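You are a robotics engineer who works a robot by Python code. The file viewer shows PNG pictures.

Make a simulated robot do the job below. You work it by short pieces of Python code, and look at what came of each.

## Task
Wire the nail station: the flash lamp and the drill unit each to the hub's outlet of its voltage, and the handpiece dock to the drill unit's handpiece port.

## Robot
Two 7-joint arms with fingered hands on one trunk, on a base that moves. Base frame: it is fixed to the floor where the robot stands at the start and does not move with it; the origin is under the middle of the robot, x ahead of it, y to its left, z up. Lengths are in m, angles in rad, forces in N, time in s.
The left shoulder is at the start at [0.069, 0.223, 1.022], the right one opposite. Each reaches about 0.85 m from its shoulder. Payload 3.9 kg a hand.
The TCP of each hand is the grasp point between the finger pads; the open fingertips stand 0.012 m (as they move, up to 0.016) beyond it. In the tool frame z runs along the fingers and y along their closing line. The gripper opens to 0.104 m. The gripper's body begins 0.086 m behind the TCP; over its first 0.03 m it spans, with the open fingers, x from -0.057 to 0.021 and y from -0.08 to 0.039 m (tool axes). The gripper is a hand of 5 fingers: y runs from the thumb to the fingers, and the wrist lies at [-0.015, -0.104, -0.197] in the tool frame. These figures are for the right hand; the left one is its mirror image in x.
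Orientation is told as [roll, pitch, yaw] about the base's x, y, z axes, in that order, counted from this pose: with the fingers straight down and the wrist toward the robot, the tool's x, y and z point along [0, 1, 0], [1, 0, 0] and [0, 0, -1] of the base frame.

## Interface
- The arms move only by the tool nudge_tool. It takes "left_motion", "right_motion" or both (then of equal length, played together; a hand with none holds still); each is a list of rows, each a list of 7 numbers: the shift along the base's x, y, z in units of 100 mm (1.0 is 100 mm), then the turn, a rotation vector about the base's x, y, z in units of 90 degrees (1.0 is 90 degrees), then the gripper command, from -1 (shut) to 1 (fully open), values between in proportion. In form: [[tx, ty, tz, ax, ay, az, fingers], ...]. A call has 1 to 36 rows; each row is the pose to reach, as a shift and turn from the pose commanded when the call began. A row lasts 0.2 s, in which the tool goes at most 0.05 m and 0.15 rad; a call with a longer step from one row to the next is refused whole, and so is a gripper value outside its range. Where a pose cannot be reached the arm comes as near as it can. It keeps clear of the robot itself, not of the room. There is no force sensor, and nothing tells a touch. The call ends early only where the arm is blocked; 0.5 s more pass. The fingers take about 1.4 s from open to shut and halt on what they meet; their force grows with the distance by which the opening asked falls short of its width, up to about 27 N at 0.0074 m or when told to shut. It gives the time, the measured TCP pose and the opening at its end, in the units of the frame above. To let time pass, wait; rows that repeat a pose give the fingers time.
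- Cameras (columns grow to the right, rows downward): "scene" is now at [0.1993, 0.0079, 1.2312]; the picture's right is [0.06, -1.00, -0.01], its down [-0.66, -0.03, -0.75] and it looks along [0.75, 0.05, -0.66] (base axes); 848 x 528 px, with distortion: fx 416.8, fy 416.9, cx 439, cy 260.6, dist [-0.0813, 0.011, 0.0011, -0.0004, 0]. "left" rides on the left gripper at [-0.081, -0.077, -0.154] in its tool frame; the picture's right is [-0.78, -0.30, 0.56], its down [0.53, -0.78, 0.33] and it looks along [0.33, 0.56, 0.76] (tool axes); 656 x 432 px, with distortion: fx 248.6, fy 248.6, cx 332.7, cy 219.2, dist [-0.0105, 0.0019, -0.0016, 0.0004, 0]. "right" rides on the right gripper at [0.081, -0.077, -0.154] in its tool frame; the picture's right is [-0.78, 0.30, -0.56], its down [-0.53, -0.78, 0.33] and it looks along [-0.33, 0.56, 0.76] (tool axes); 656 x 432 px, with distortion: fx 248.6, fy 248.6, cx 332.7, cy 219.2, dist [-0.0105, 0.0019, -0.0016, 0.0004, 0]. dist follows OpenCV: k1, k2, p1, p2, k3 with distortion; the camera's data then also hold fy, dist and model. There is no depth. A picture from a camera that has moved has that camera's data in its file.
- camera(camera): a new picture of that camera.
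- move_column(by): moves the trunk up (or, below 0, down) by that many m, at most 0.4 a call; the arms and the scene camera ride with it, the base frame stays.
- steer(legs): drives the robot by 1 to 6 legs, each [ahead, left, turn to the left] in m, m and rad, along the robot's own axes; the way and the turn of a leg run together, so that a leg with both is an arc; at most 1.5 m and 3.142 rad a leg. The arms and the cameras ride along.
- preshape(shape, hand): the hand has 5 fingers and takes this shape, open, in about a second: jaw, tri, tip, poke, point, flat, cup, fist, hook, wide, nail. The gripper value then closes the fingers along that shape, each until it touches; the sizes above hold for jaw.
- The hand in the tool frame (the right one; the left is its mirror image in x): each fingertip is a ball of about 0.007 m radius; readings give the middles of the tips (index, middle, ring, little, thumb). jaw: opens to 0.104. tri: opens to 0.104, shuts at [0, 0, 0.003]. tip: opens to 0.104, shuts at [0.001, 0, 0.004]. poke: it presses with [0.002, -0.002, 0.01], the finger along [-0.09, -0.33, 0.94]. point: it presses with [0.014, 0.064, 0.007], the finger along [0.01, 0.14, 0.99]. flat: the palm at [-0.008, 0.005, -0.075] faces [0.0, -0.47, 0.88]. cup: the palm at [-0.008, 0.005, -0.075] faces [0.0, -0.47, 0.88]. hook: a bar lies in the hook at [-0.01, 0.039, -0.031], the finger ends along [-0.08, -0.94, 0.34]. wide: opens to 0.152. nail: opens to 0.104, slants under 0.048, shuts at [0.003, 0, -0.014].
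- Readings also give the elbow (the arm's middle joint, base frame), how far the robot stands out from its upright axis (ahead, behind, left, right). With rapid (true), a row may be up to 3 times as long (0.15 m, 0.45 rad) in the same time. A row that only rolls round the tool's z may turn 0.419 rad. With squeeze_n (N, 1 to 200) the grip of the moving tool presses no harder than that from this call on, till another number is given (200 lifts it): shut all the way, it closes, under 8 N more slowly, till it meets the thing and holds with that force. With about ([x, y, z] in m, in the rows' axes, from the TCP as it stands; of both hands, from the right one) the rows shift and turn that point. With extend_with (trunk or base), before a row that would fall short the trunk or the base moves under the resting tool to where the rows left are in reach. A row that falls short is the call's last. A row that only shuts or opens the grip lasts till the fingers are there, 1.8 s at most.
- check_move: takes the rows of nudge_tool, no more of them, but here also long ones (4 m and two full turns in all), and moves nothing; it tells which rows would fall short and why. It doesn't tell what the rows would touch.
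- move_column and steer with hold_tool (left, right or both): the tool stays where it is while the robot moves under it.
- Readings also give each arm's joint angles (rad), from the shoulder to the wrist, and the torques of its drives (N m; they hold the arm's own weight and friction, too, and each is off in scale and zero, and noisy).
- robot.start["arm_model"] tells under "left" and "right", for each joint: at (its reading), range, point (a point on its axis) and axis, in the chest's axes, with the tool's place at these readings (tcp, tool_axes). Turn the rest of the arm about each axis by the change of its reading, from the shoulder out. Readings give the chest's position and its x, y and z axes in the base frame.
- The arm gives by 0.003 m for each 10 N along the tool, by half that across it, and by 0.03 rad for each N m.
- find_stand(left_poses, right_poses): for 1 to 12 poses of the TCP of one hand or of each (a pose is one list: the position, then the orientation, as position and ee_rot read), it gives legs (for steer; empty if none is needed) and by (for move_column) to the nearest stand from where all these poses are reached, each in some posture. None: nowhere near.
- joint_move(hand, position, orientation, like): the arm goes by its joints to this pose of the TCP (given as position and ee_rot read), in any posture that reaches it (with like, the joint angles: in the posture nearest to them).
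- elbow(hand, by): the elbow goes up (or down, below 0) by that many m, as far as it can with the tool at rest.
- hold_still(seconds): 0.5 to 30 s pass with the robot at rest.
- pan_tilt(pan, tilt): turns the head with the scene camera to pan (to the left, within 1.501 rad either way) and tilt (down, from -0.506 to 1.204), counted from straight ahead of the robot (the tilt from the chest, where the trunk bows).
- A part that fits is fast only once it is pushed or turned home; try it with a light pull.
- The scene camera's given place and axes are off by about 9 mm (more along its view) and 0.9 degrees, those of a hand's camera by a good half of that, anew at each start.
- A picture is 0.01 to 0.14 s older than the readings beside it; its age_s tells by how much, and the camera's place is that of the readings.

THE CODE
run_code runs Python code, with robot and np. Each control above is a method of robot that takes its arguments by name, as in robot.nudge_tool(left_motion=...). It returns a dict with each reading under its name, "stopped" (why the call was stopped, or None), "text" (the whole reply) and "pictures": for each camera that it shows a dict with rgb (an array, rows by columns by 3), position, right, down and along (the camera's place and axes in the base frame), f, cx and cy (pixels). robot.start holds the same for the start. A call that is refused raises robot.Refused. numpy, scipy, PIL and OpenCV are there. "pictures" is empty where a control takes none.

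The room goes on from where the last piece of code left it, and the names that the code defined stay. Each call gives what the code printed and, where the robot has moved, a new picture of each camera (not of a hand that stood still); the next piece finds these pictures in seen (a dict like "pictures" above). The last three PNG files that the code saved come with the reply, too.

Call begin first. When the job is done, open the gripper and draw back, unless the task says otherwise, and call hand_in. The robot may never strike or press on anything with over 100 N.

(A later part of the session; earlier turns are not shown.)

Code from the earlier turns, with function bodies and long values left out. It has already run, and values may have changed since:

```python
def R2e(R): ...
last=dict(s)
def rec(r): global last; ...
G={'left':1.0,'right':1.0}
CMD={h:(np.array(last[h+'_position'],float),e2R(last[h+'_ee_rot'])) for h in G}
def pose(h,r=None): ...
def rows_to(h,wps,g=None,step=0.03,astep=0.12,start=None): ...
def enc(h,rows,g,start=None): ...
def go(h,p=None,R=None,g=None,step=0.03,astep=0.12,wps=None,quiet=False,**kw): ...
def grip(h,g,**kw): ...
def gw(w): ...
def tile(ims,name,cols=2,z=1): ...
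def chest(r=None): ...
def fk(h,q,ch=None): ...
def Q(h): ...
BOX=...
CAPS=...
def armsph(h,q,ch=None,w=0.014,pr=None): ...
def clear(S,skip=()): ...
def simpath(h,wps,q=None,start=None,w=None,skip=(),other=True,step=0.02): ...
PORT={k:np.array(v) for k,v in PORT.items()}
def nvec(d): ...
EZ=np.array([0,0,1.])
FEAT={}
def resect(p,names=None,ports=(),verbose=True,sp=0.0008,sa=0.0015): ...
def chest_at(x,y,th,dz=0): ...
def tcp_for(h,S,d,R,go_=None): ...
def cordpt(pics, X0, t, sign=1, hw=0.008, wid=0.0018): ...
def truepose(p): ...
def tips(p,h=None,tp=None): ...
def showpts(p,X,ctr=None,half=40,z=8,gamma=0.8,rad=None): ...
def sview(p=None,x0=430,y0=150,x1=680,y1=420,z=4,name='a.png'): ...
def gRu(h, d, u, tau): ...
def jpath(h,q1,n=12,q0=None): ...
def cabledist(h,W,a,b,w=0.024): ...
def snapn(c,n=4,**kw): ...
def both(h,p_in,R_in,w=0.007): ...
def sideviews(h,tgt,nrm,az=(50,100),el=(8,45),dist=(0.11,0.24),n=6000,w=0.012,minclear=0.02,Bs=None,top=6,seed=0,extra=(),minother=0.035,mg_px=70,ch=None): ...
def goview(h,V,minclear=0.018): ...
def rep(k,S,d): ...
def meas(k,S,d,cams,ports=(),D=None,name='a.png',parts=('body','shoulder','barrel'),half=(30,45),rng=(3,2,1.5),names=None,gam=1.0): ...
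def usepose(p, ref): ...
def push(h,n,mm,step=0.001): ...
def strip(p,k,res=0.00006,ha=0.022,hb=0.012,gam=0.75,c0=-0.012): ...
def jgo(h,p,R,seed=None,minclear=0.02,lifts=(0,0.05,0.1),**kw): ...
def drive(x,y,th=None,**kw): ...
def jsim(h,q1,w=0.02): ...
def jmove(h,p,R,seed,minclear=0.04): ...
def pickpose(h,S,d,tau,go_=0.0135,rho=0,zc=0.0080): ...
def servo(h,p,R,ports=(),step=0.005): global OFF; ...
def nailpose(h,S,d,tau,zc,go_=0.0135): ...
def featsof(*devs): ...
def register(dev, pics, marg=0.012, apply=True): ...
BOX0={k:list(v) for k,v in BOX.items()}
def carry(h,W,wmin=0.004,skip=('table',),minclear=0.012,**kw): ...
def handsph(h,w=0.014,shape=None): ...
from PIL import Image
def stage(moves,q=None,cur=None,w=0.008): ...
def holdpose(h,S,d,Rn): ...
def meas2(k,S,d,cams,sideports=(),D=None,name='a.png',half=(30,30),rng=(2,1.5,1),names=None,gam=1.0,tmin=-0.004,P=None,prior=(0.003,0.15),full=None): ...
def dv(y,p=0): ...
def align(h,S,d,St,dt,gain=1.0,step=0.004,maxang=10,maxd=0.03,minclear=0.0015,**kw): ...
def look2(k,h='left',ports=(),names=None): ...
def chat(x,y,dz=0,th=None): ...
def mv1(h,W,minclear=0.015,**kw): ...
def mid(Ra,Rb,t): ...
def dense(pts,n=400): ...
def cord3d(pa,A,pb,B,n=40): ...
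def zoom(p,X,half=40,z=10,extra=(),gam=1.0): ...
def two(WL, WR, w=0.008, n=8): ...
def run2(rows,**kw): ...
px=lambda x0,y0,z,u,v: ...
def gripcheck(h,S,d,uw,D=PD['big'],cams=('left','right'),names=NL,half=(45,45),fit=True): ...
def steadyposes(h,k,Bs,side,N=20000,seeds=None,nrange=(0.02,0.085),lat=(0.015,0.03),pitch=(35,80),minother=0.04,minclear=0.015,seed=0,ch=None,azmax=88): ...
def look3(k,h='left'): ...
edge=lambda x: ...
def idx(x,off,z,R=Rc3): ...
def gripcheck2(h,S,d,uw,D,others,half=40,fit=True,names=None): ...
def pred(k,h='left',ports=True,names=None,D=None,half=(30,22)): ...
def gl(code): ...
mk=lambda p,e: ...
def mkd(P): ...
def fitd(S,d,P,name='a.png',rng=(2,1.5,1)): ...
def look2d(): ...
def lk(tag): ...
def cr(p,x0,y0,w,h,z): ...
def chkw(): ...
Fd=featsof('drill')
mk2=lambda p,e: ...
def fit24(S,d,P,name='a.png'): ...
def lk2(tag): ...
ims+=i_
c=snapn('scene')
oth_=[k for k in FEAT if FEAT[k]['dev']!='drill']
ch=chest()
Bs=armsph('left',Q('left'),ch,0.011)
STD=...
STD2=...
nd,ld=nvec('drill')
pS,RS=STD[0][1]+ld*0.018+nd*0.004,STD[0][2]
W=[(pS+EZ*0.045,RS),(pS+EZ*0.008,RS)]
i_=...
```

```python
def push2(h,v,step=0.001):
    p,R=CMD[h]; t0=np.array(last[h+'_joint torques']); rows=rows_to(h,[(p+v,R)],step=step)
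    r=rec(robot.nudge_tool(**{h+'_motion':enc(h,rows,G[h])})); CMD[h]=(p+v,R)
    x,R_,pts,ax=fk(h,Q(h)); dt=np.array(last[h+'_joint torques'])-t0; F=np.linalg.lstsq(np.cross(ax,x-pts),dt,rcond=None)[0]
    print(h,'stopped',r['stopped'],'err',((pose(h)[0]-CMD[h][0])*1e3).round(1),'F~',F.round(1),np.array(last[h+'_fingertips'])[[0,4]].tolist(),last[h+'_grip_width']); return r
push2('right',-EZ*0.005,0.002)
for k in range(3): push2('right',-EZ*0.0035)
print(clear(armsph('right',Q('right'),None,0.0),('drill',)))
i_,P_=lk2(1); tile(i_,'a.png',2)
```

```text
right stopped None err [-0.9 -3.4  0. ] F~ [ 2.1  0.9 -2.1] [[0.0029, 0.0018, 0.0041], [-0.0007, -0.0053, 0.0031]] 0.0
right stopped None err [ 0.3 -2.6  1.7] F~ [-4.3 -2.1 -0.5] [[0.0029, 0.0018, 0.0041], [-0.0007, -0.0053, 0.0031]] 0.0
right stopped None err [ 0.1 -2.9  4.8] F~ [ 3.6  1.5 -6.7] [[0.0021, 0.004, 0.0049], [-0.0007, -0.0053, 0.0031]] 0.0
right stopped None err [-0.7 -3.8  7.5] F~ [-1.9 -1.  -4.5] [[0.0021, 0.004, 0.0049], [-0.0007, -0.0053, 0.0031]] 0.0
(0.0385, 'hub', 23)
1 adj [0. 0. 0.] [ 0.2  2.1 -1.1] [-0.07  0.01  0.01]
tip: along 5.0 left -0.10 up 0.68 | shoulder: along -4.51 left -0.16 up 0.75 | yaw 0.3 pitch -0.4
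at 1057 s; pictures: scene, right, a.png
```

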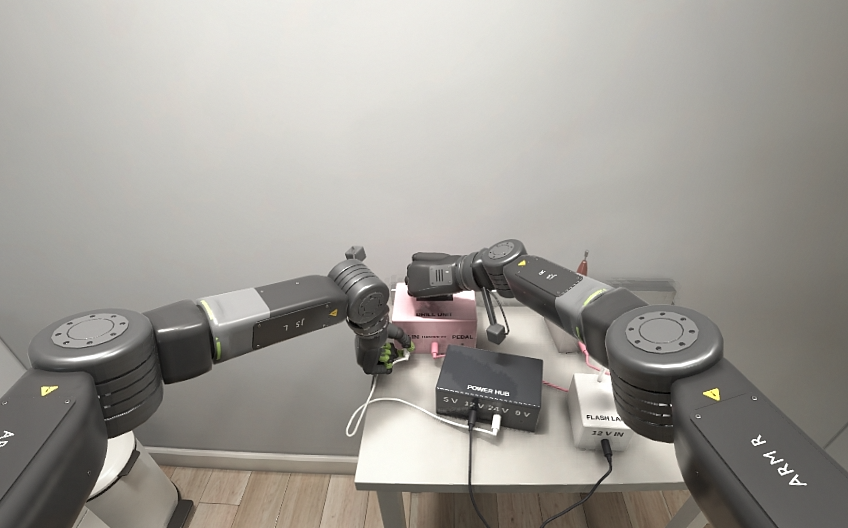

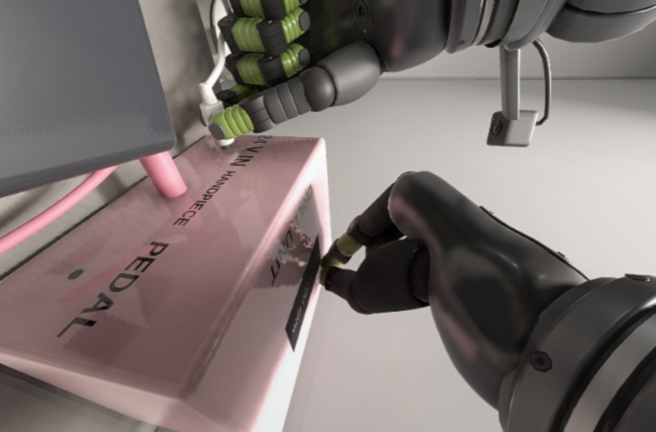

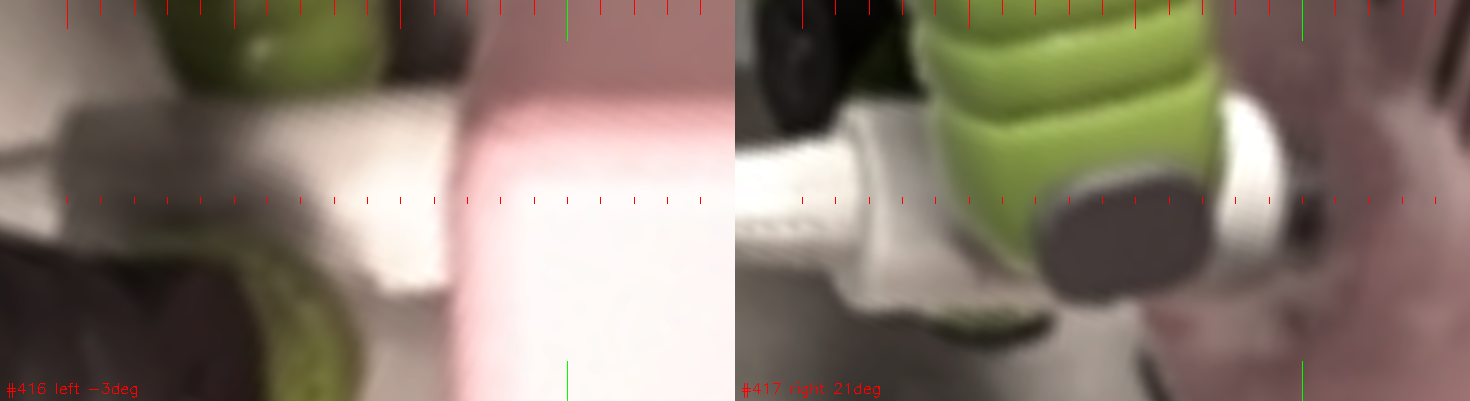

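```python
ims=[]
push2('left',nd*0.0035+EZ*0.0005); i_,P_=lk2(1); ims+=i_
push2('left',nd*0.0025); i_,P_=lk2(2); ims+=i_
tile(ims,'a.png',2)
```

```text
left stopped None err [-3.4  0.9  0. ] F~ [ 5.6 -1.2  0.4] [[-0.0009, 0.0109, 0.0046], [0.0014, -0.0112, 0.0025]] 0.0111
1 adj [0. 0. 0.] [ 0.3  2.1 -1.2] [-0.08  0.02  0.02]
tip: along 6.6 left -2.12 up 0.01 | shoulder: along -2.87 left -2.17 up 0.14 | yaw 0.3 pitch -0.8
left stopped None err [-3.8  1.1 -1.9] F~ [ 3.1 -1.2 -0.9] [[-0.0009, 0.0109, 0.0046], [0.0022, -0.0115, 0.0018]] 0.0111
2 adj [0. 0. 0.] [ 0.3  2.1 -1.2] [-0.08  0.01  0.01]
tip: along 8.5 left -0.03 up 0.04 | shoulder: along -0.98 left -0.06 up 0.18 | yaw 0.2 pitch -0.9
at 1059 s; pictures: scene, a.png
```

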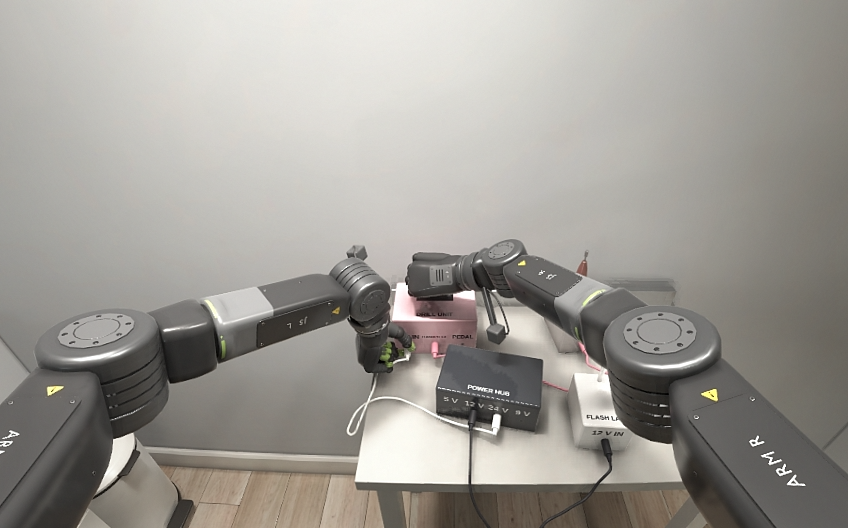

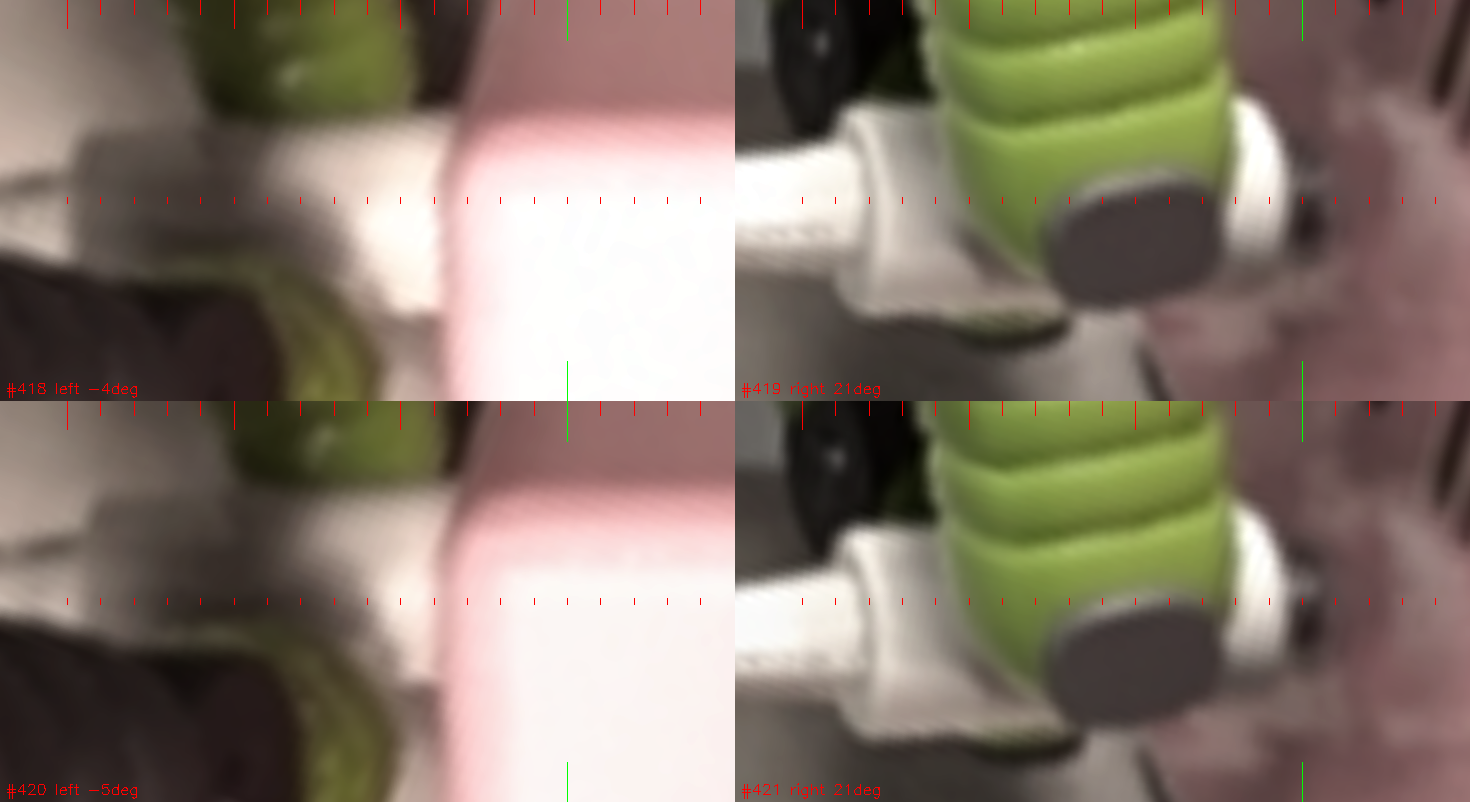

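```python
ims=[]
push2('left',EZ*0.0018+ld*0.0007); i_,P_=lk2(1); ims+=i_
push2('left',nd*0.002); i_,P_=lk2(2); ims+=i_
tile(ims,'a.png',2)
```

```text
left stopped None err [-2.4  0.2 -0.3] F~ [-4.8  2.   2.2] [[-0.0009, 0.0109, 0.0046], [0.0012, -0.0109, 0.0016]] 0.011
1 adj [0. 0. 0.] [ 0.3  2.1 -1.2] [-0.08  0.02  0.02]
tip: along 10.9 left -1.01 up 1.53 | shoulder: along 1.43 left -1.07 up 1.66 | yaw 0.3 pitch -0.7
left stopped None err [-2.9  1.9 -1.5] F~ [ 2.4 -1.4 -0. ] [[-0.0009, 0.0109, 0.0046], [0.0027, -0.0108, 0.002]] 0.011
2 adj [0. 0. 0.] [ 0.3  2.1 -1.2] [-0.09  0.05  0.04]
tip: along 10.9 left -0.46 up 1.70 | shoulder: along 1.36 left -0.52 up 1.85 | yaw 0.3 pitch -0.9
at 1061 s; pictures: scene, left, a.png
```

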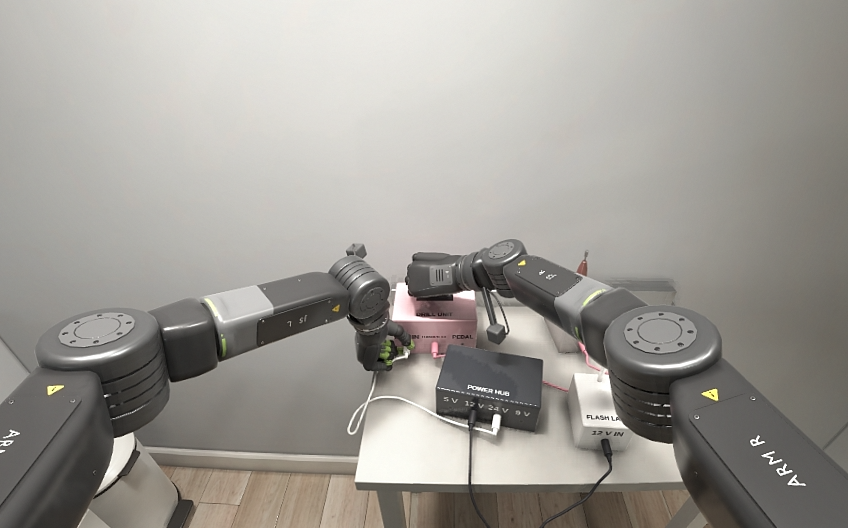

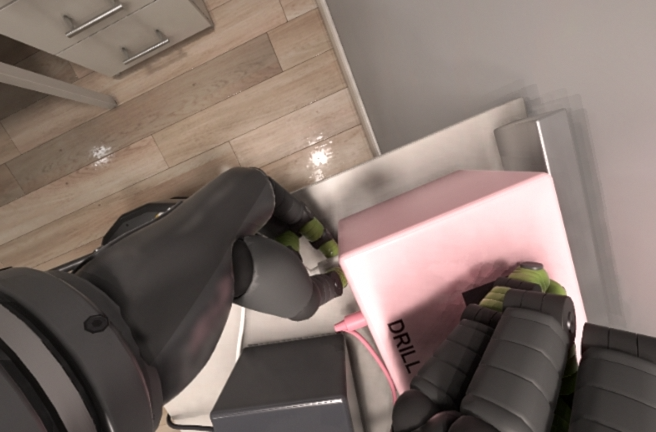

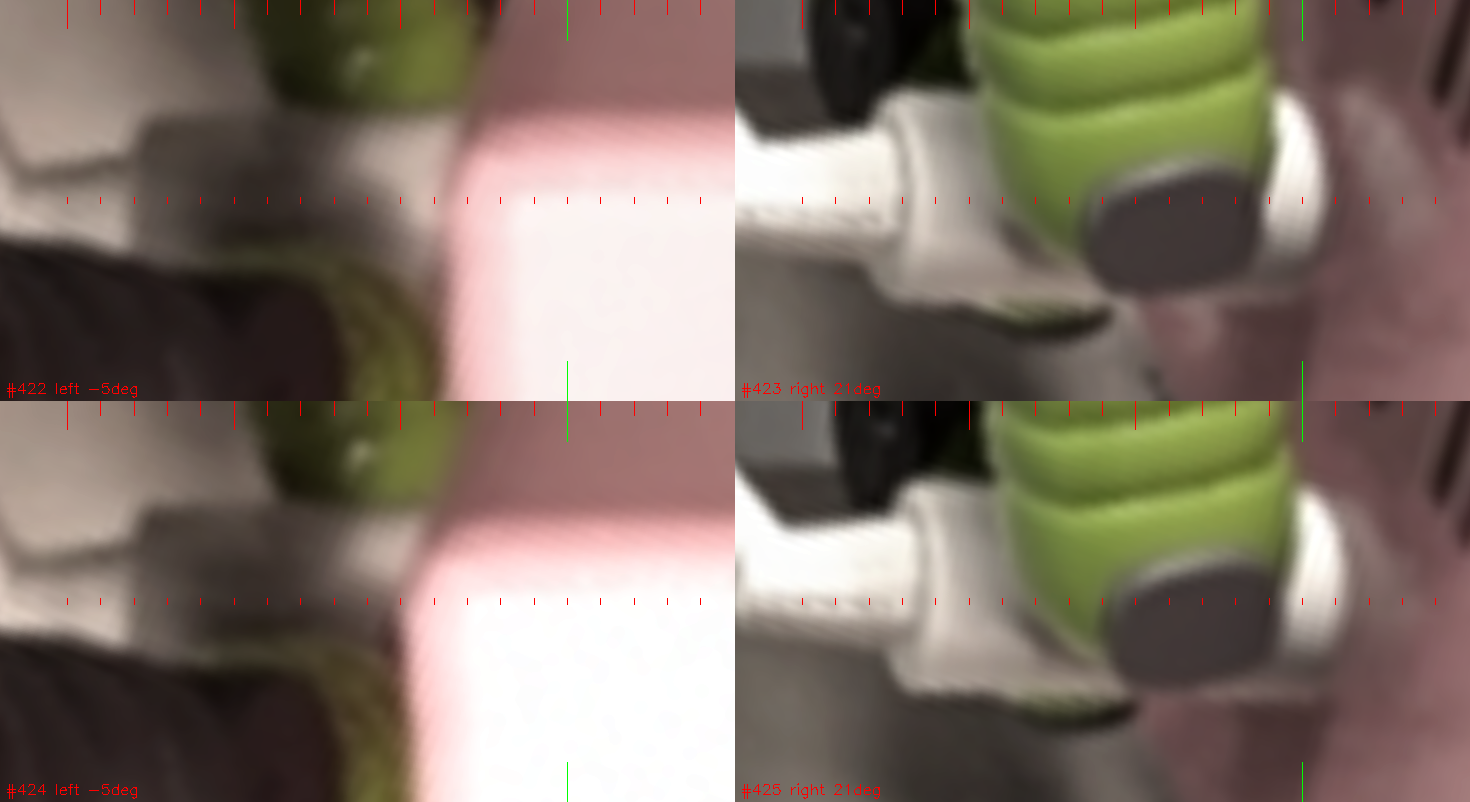

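```python
ims=[]
push2('left',nd*0.002-EZ*0.0004); i_,P_=lk2(1); ims+=i_[1:]
push2('left',nd*0.0015); i_,P_=lk2(2); ims+=i_[1:]
push2('left',-nd*0.0075); i_,P_=lk2(3); ims+=i_[1:]
push2('left',-nd*0.002); i_,P_=lk2(4); ims+=i_[1:]
tile(ims,'a.png',2)
```

```text
left stopped None err [-3.5  1.9 -2.4] F~ [ 1.4  0.2 -0.8] [[-0.0009, 0.0109, 0.0046], [0.0027, -0.0108, 0.002]] 0.0107
1 adj [0. 0. 0.] [ 0.3  2.  -1.3] [-0.09  0.06  0.05]
tip: along 12.7 left -0.09 up 0.63 | shoulder: along 3.17 left -0.14 up 0.78 | yaw 0.3 pitch -0.9
left stopped None err [-5.1  2.3 -2.3] F~ [ 1.4 -0.2  0.6] [[-0.0009, 0.0109, 0.0046], [0.0032, -0.0111, 0.0022]] 0.0107
2 adj [0. 0. 0.] [ 0.3  2.  -1.3] [-0.1   0.06  0.05]
tip: along 12.4 left -0.60 up 0.61 | shoulder: along 2.88 left -0.64 up 0.78 | yaw 0.2 pitch -1.0
left stopped None err [ 0.7  1.3 -1.9] F~ [-11.    2.6   2.5] [[-0.0009, 0.0109, 0.0046], [0.0006, -0.0111, 0.0021]] 0.0107
3 adj [0. 0. 0.] [ 0.3  2.1 -1.3] [-0.08  0.04  0.04]
tip: along 12.4 left -0.81 up 1.33 | shoulder: along 2.88 left -0.88 up 1.41 | yaw 0.4 pitch -0.5
left stopped None err [ 1.2  0.7 -1.7] F~ [-3.   0.5  0.8] [[-0.0018, 0.0111, 0.004], [0.0004, -0.0109, 0.0018]] 0.0108
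4 adj [0. 0. 0.] [ 0.3  2.1 -1.3] [-0.08  0.02  0.02]
tip: along 10.4 left 0.14 up 1.55 | shoulder: along 0.88 left 0.08 up 1.61 | yaw 0.4 pitch -0.4
at 1065 s; pictures: scene, a.png
```

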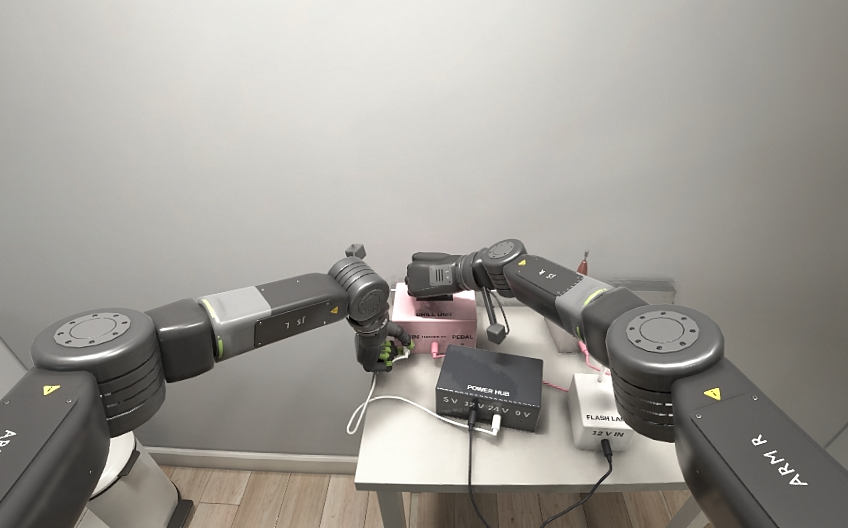

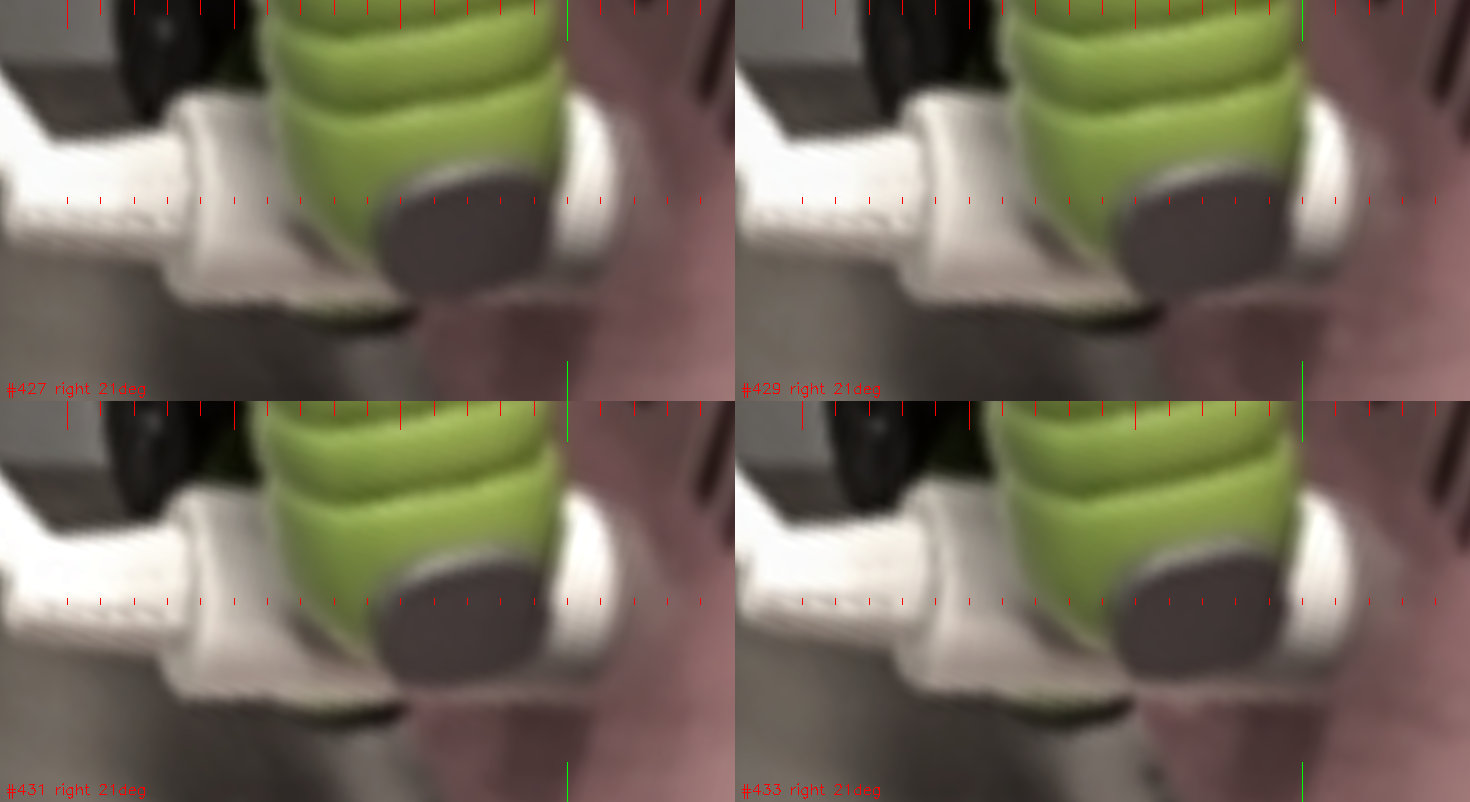

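```python
push2('left',nd*0.003-EZ*0.0008)
grip('left',gw(0.023)); p,R=CMD['left']; u_=R[:,2]-nd*(R[:,2]@nd); u_/=np.linalg.norm(u_)
W=[(p-u_*0.02-nd*0.003,R),(p-u_*0.055-nd*0.008+EZ*0.005,R)]
go('left',wps=W,step=0.005)
i_,P_=lk2(1); tile(i_,'a.png',2)
```

```text
left stopped None err [-1.8  1.  -0.1] F~ [ 5.2 -0.4 -4.2] [[-0.0007, 0.011, 0.0036], [0.0014, -0.0112, 0.0018]] 0.0107
left at [0.7121 0.5033 0.8347] rpy [-17.2  44.9  85. ] err mm [ 0.8  0.9 -0.1] deg [ 0.1 -0.  -0. ] w 0.0254
left at [0.7088 0.5419 0.8796] rpy [-17.2  44.9  85. ] err mm [0.6 0.3 0.6] deg [ 0.1 -0.  -0. ] w 0.0257
1 adj [0. 0. 0.] [ 0.3  2.  -1.2] [-0.08  0.01  0.01]
tip: along 4.0 left 38.02 up 46.41 | shoulder: along -5.48 left 37.98 up 46.49 | yaw 0.2 pitch -0.5
at 1071 s; pictures: scene, left, a.png
```

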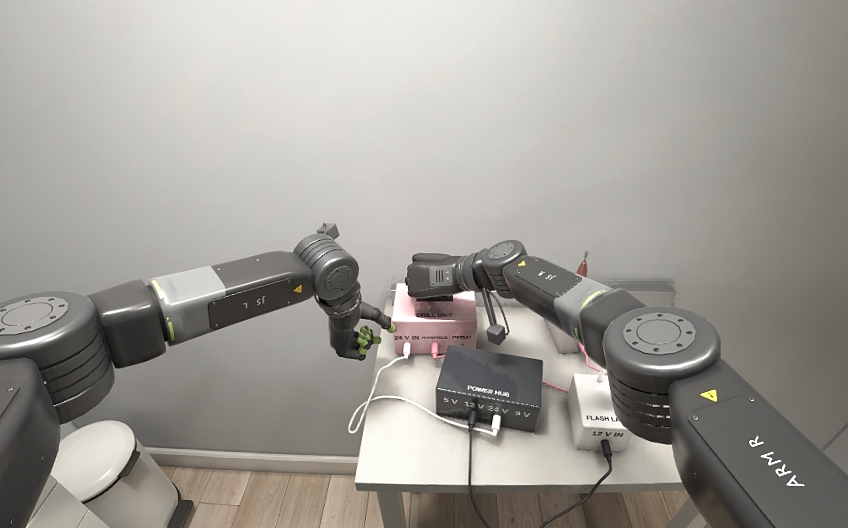

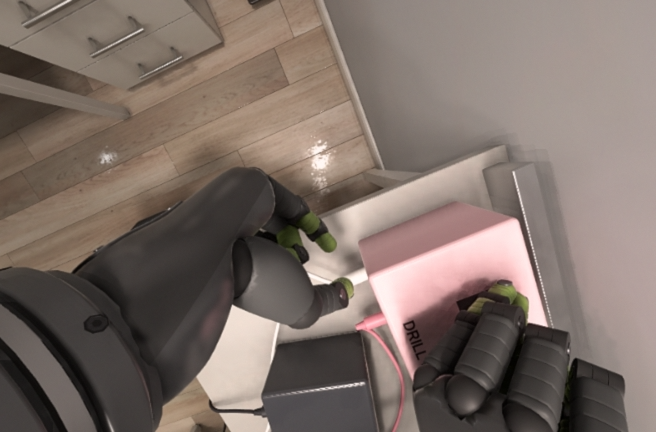

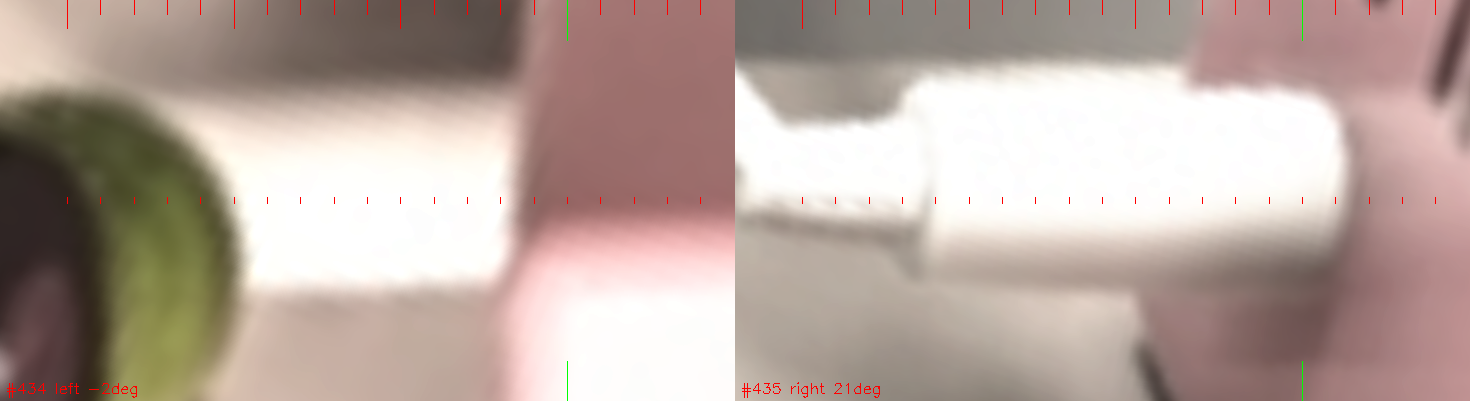

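```python
CAPS['plug_d24']=(PORT['d24'].copy(),PORT['d24']-nd*0.028,0.006)
push2('right',EZ*0.03,0.005)
mv1('right',[(CMD['right'][0]+np.array([-0.01,-0.01,0.05]),RS),([0.74,0.40,1.08],RS)],minclear=0.01)
mv1('left',[(CMD['left'][0]+np.array([-0.03,0.04,0.08]),CMD['left'][1])],minclear=0.01)
c=snapn('scene'); resect(c,names=[k for k in FEAT if FEAT[k]['dev'] in('hub','dock')])
a=resect(snapn('left')); b=resect(snapn('right'))
for dev in ('drill','lamp'): register(dev,[c],apply=(dev=='drill'))
for dev in BOX: print(dev,'shift mm',np.round((np.array(BOX[dev][:2])-BOX0[dev][:2])*1e3,1),'deg',np.degrees(BOX[dev][2]-BOX0[dev][2]).round(1))
Image.fromarray(cr(c,330,240,350,288,4)).save('a.png')
```

```text
right stopped None err [-0.2 -4.   0. ] F~ [-3.6 -1.1 14.6] [[0.0027, 0.0031, 0.0044], [-0.0007, -0.0053, 0.0031]] 0.0
right at [0.7397 0.3971 1.0804] rpy [-49.1  -6.4  95.5] err mm [-0.3 -2.9  0.4] deg [0.  0.1 0.2] w 0.0
left at [0.6787 0.581  0.9604] rpy [-17.2  44.9  84.9] err mm [ 0.5 -0.6  1.4] deg [ 0.1 -0.  -0.2] w 0.0257
resect 436 scene 9 max px 0.08 TkC [ 0.7 -0.1  0.7] [-0.02  0.02 -0.  ]
resect 437 left 6 max px 0.1 ThubA [ 0.3 -0.6 -0.7] [ 0.06 -0.01  0.03]
resect 438 right 6 max px 0.16 Tdhp [-0.2  1.2 -0.6] [-0.05 -0.06 -0.06]
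drill moved mm [-0.28  0.28] deg 0.1 n 6 max px 0.14
lamp moved mm [ 0.23 -0.5 ] deg -0.17 n 4 max px 0.04
drill shift mm [ 1.  -0.3] deg -0.8
hub shift mm [0. 0.] deg 0.0
lamp shift mm [3.  3.9] deg -4.4
dock shift mm [0. 0.] deg 0.0
at 1076 s; pictures: scene, right, left, a.png
```

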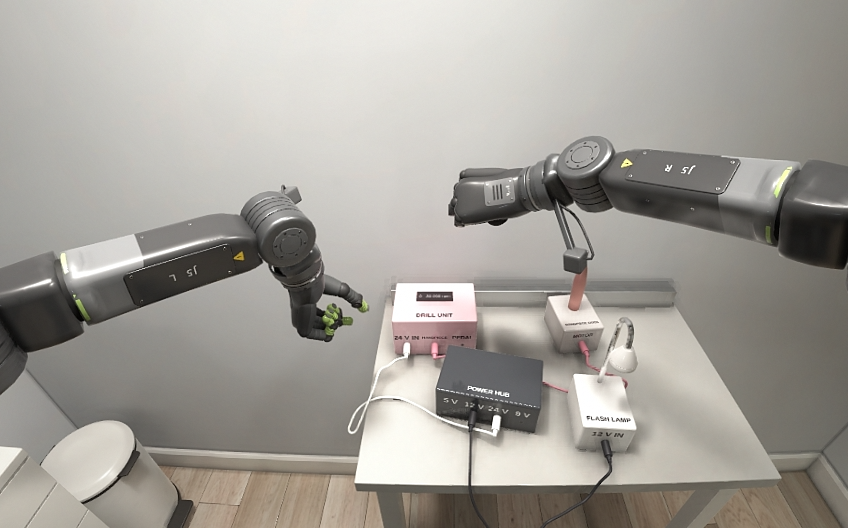

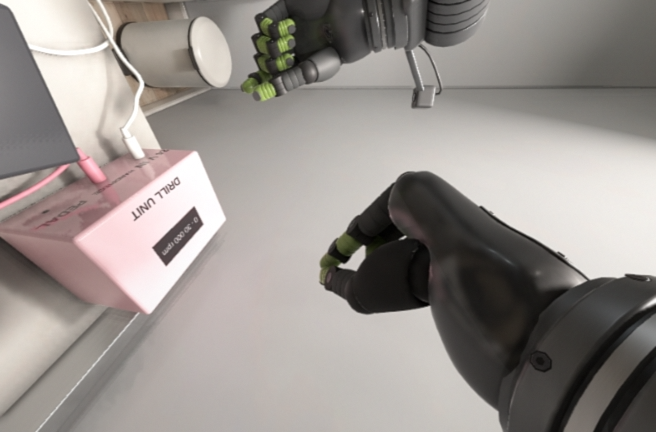

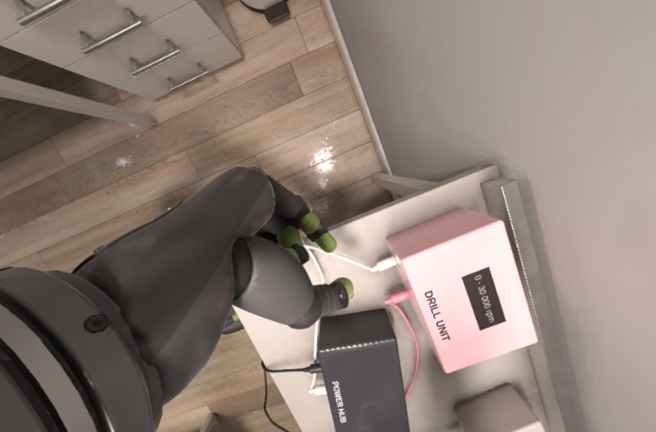

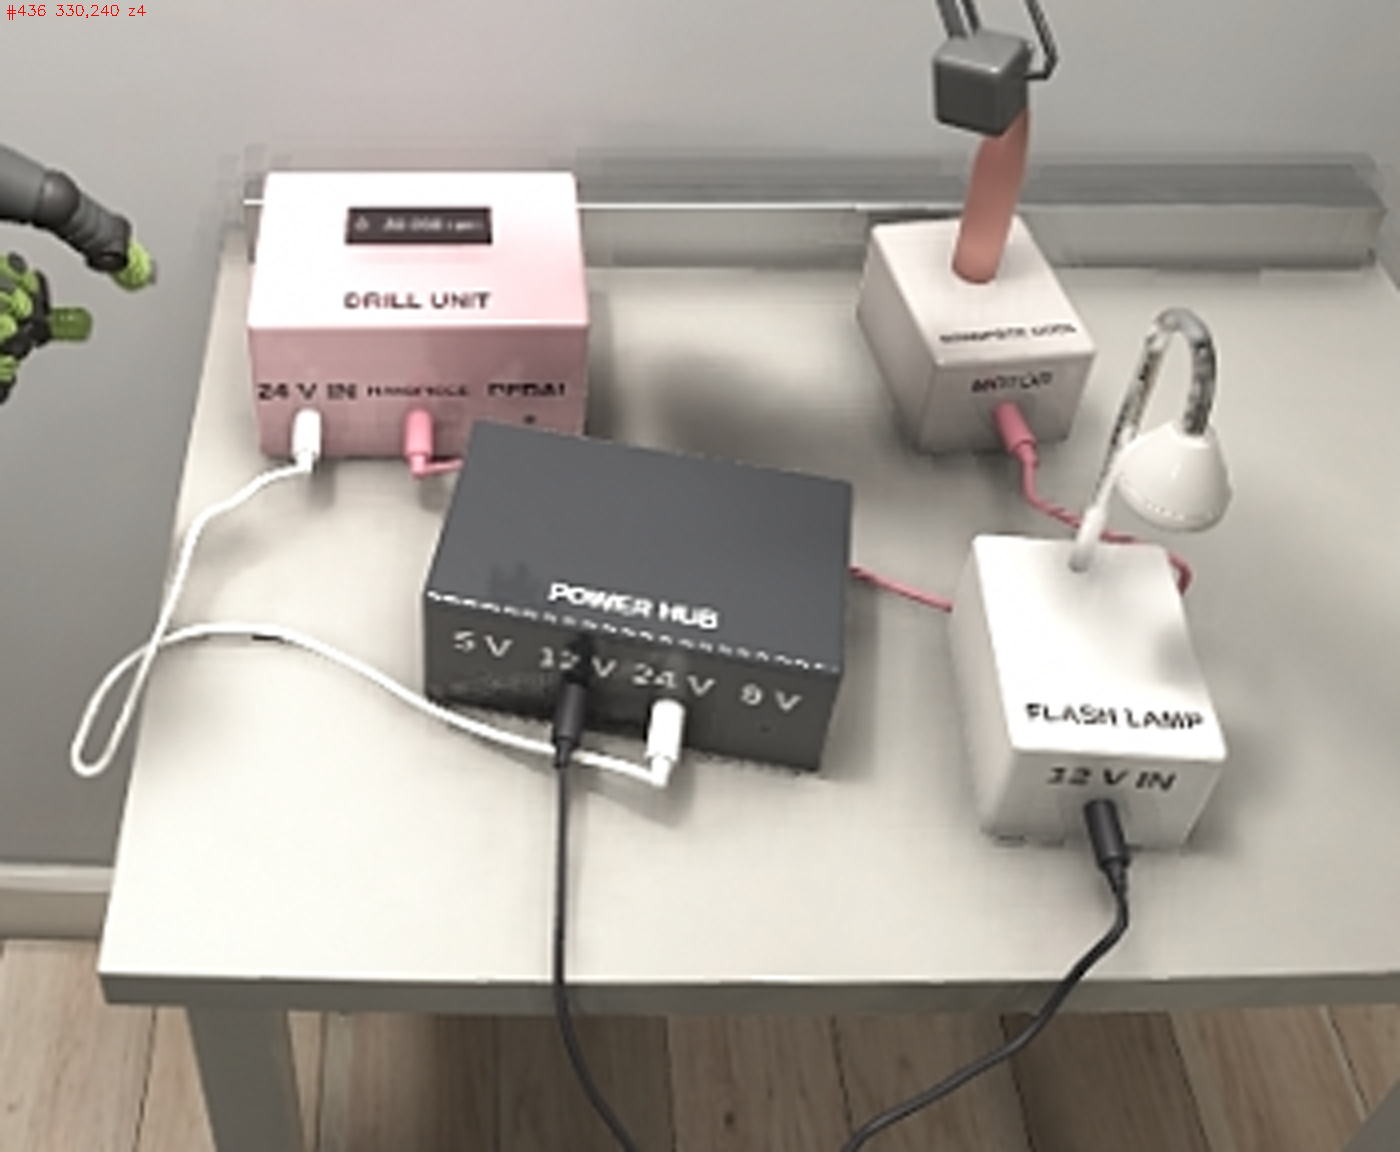

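```python
ims=[strip(a,'d24',gam=1.5),strip(a,'dhp',gam=1.0)]
mv1('right',[([0.68,0.34,1.16],RS),([0.55,0.12,1.22],RS)])
Rl=CMD['left'][1]
if mv1('left',[([0.58,0.50,0.98],Rl),([0.555,0.47,0.95],Rl)],minclear=0.03):
    a2=resect(snapn('left',6)); ims+=[strip(a2,'h12',gam=0.6),strip(a2,'h24',gam=1.3)]
if mv1('left',[([0.50,0.40,0.98],Rl),([0.465,0.30,0.96],Rl)],minclear=0.03):
    a3=resect(snapn('left',6)); ims+=[strip(a3,'lamp',gam=0.8)]
if mv1('left',[([0.50,0.36,1.04],Rl),([0.65,0.32,1.04],Rl),([0.655,0.27,0.97],Rl)],minclear=0.03):
    a4=resect(snapn('left',6)); ims+=[strip(a4,'dock',gam=1.0)]
tile(ims,'a.png',2)
```

```text
right at [0.5498 0.1141 1.2185] rpy [-49.1  -6.5  95.5] err mm [-0.2 -5.9 -1.5] deg [0.1 0.1 0.2] w 0.0
left at [0.5556 0.4688 0.9492] rpy [-17.1  44.8  84.9] err mm [ 0.6 -1.2 -0.8] deg [ 0.2  0.1 -0.2] w 0.0257
resect 439 left 12 max px 0.3 TlC [ 0.8 -0.4 -1.4] [ 0.1   0.04 -0.08]
left at [0.4642 0.3013 0.96  ] rpy [-17.1  44.8  85. ] err mm [-0.8  1.3  0. ] deg [ 0.2  0.1 -0.1] w 0.0257
resect 440 left 9 max px 0.19 TlC [ 0.2 -0.4 -0.4] [ 0.1   0.03 -0.01]
left at [0.6575 0.2716 0.9699] rpy [-17.1  44.8  84.9] err mm [ 2.5  1.6 -0.1] deg [ 0.2  0.1 -0.2] w 0.0257
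resect 441 left 6 max px 0.2 ThubA [ 0.6 -0.8 -1. ] [ 0.13  0.03 -0.06]
at 1087 s; pictures: scene, right, left, a.png
```

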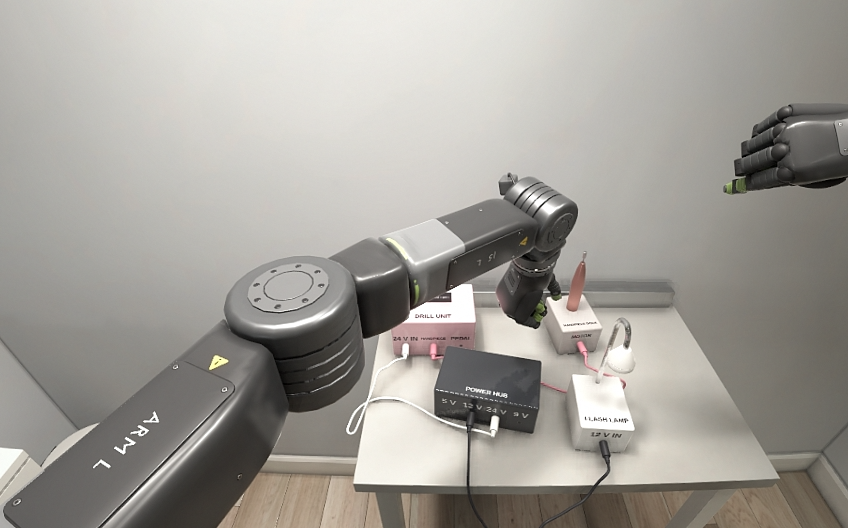

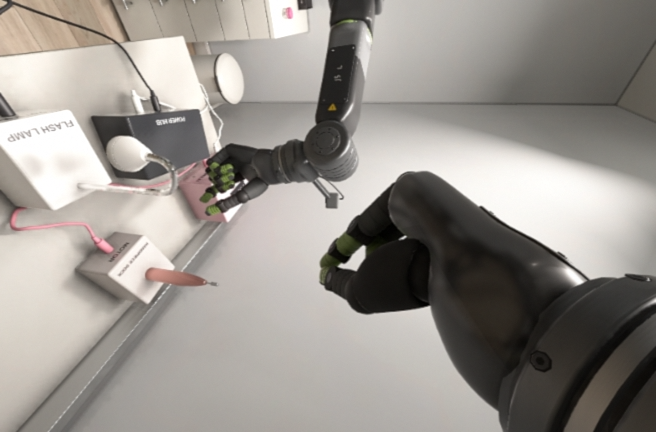

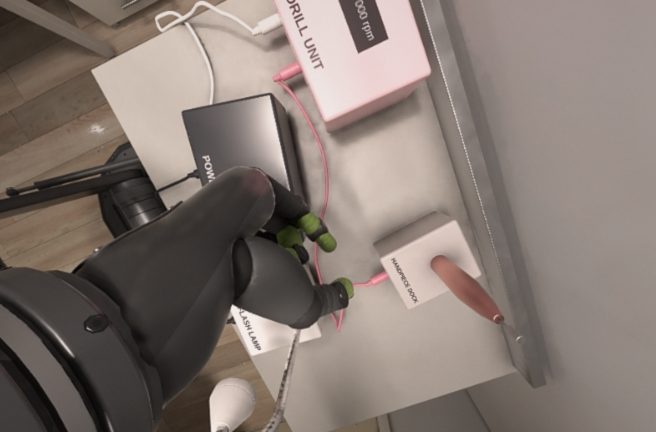

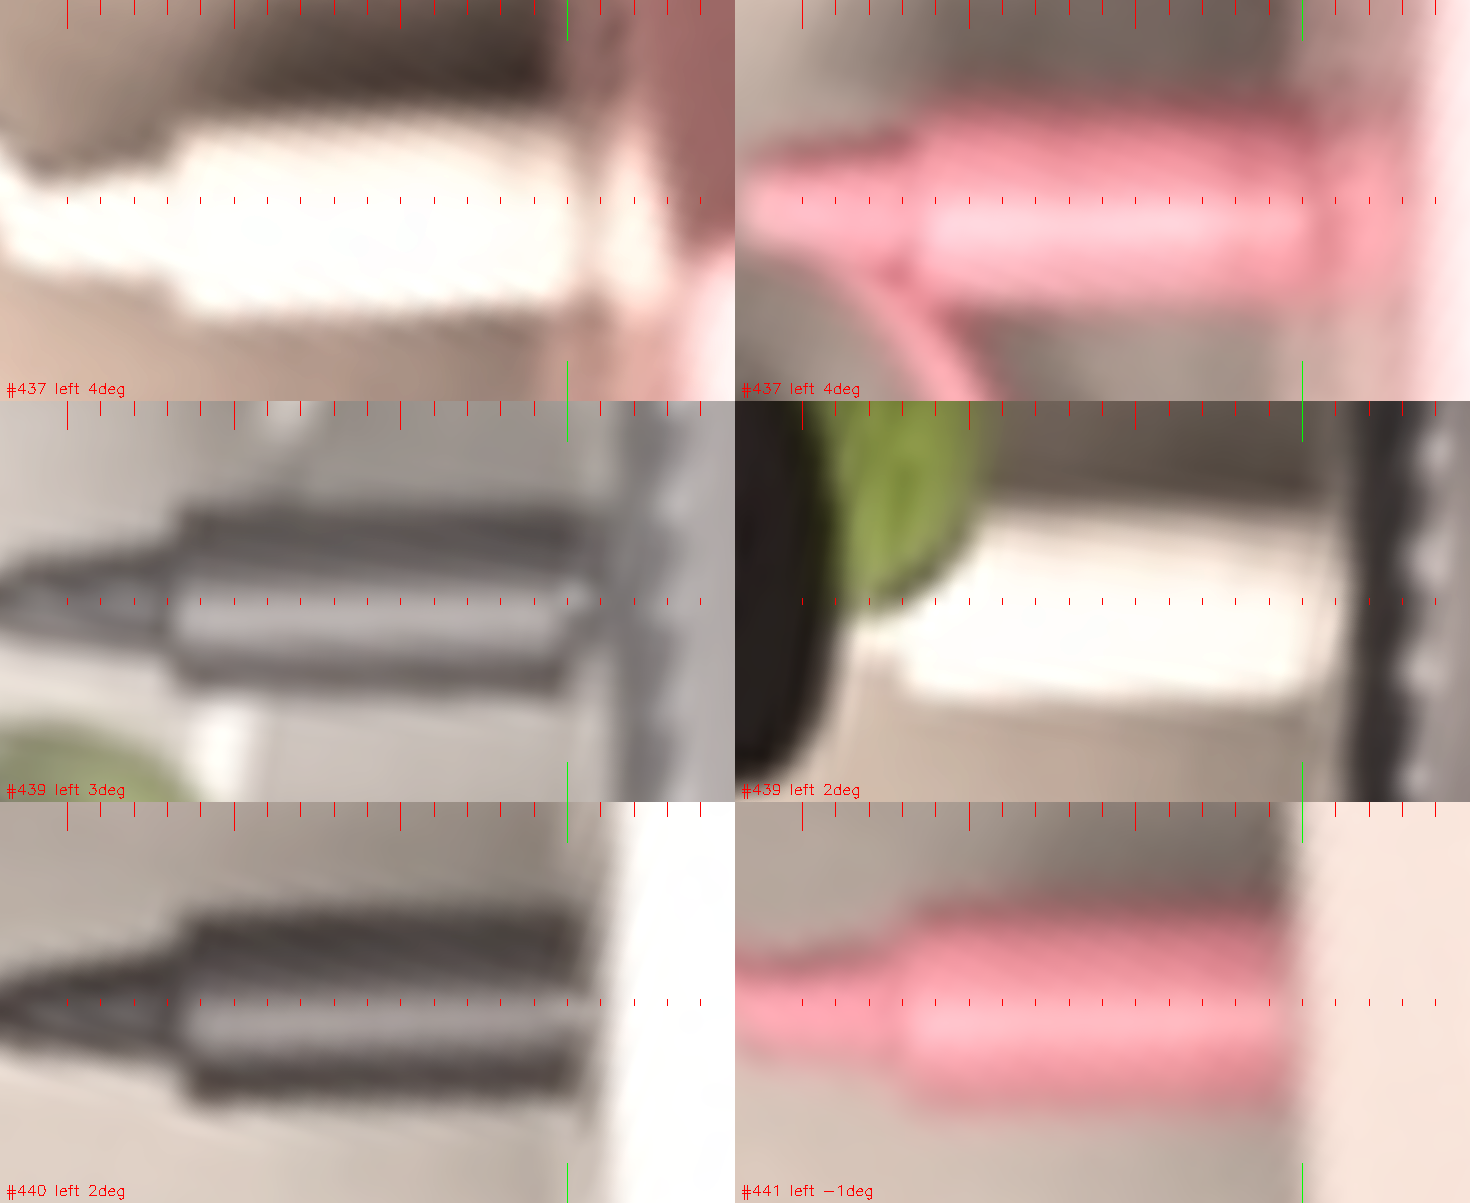

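```python
mv1('left',[([0.65,0.33,1.06],Rl),([0.55,0.55,1.10],Rl),([0.46,0.72,1.10],Rl)],minclear=0.03)
mv1('right',[([0.42,0.10,1.20],RS)],minclear=0.03)
grip('left',1,squeeze_n=200); grip('right',1,squeeze_n=200)
rec(robot.hold_still(seconds=4))
c=resect(snapn('scene'))
for dev in BOX: register(dev,[c],apply=False)
for h in G: print(h,clear(armsph(h,Q(h),None,0.104)))
Image.fromarray(cr(c,330,240,350,288,4)).save('a.png')
```

```text
left at [0.4595 0.7193 1.1017] rpy [-17.2  44.8  84.7] err mm [-0.5 -0.7  1.7] deg [ 0.2 -0.1 -0.2] w 0.0257
right at [0.4193 0.0957 1.1991] rpy [-49.   -6.5  95.5] err mm [-0.7 -4.3 -0.9] deg [0.1 0.1 0.2] w 0.0
left at [0.4606 0.7194 1.0999] rpy [-17.3  44.8  84.8] err mm [ 0.6 -0.6 -0.1] deg [ 0.2 -0.1 -0.1] w 0.095
right at [0.4193 0.0957 1.1994] rpy [-49.2  -6.4  95.5] err mm [-0.7 -4.3 -0.6] deg [0.  0.  0.1] w 0.092
resect 442 scene 18 max px 0.13 Tdhp [0.7 0.4 0.9] [0.02 0.03 0.01]
drill moved mm [0.11 0.  ] deg 0.12 n 4 max px 0.12
hub moved mm [-0.05  0.06] deg -0.05 n 6 max px 0.06
lamp moved mm [ 0.02 -0.28] deg -0.22 n 4 max px 0.06
dock moved mm [-0.06 -0.05] deg -0.09 n 4 max px 0.04
left (0.2954, 'table', 15)
right (0.2035, 'arc', 15)
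at 1109 s; pictures: scene, right, left, a.png
```

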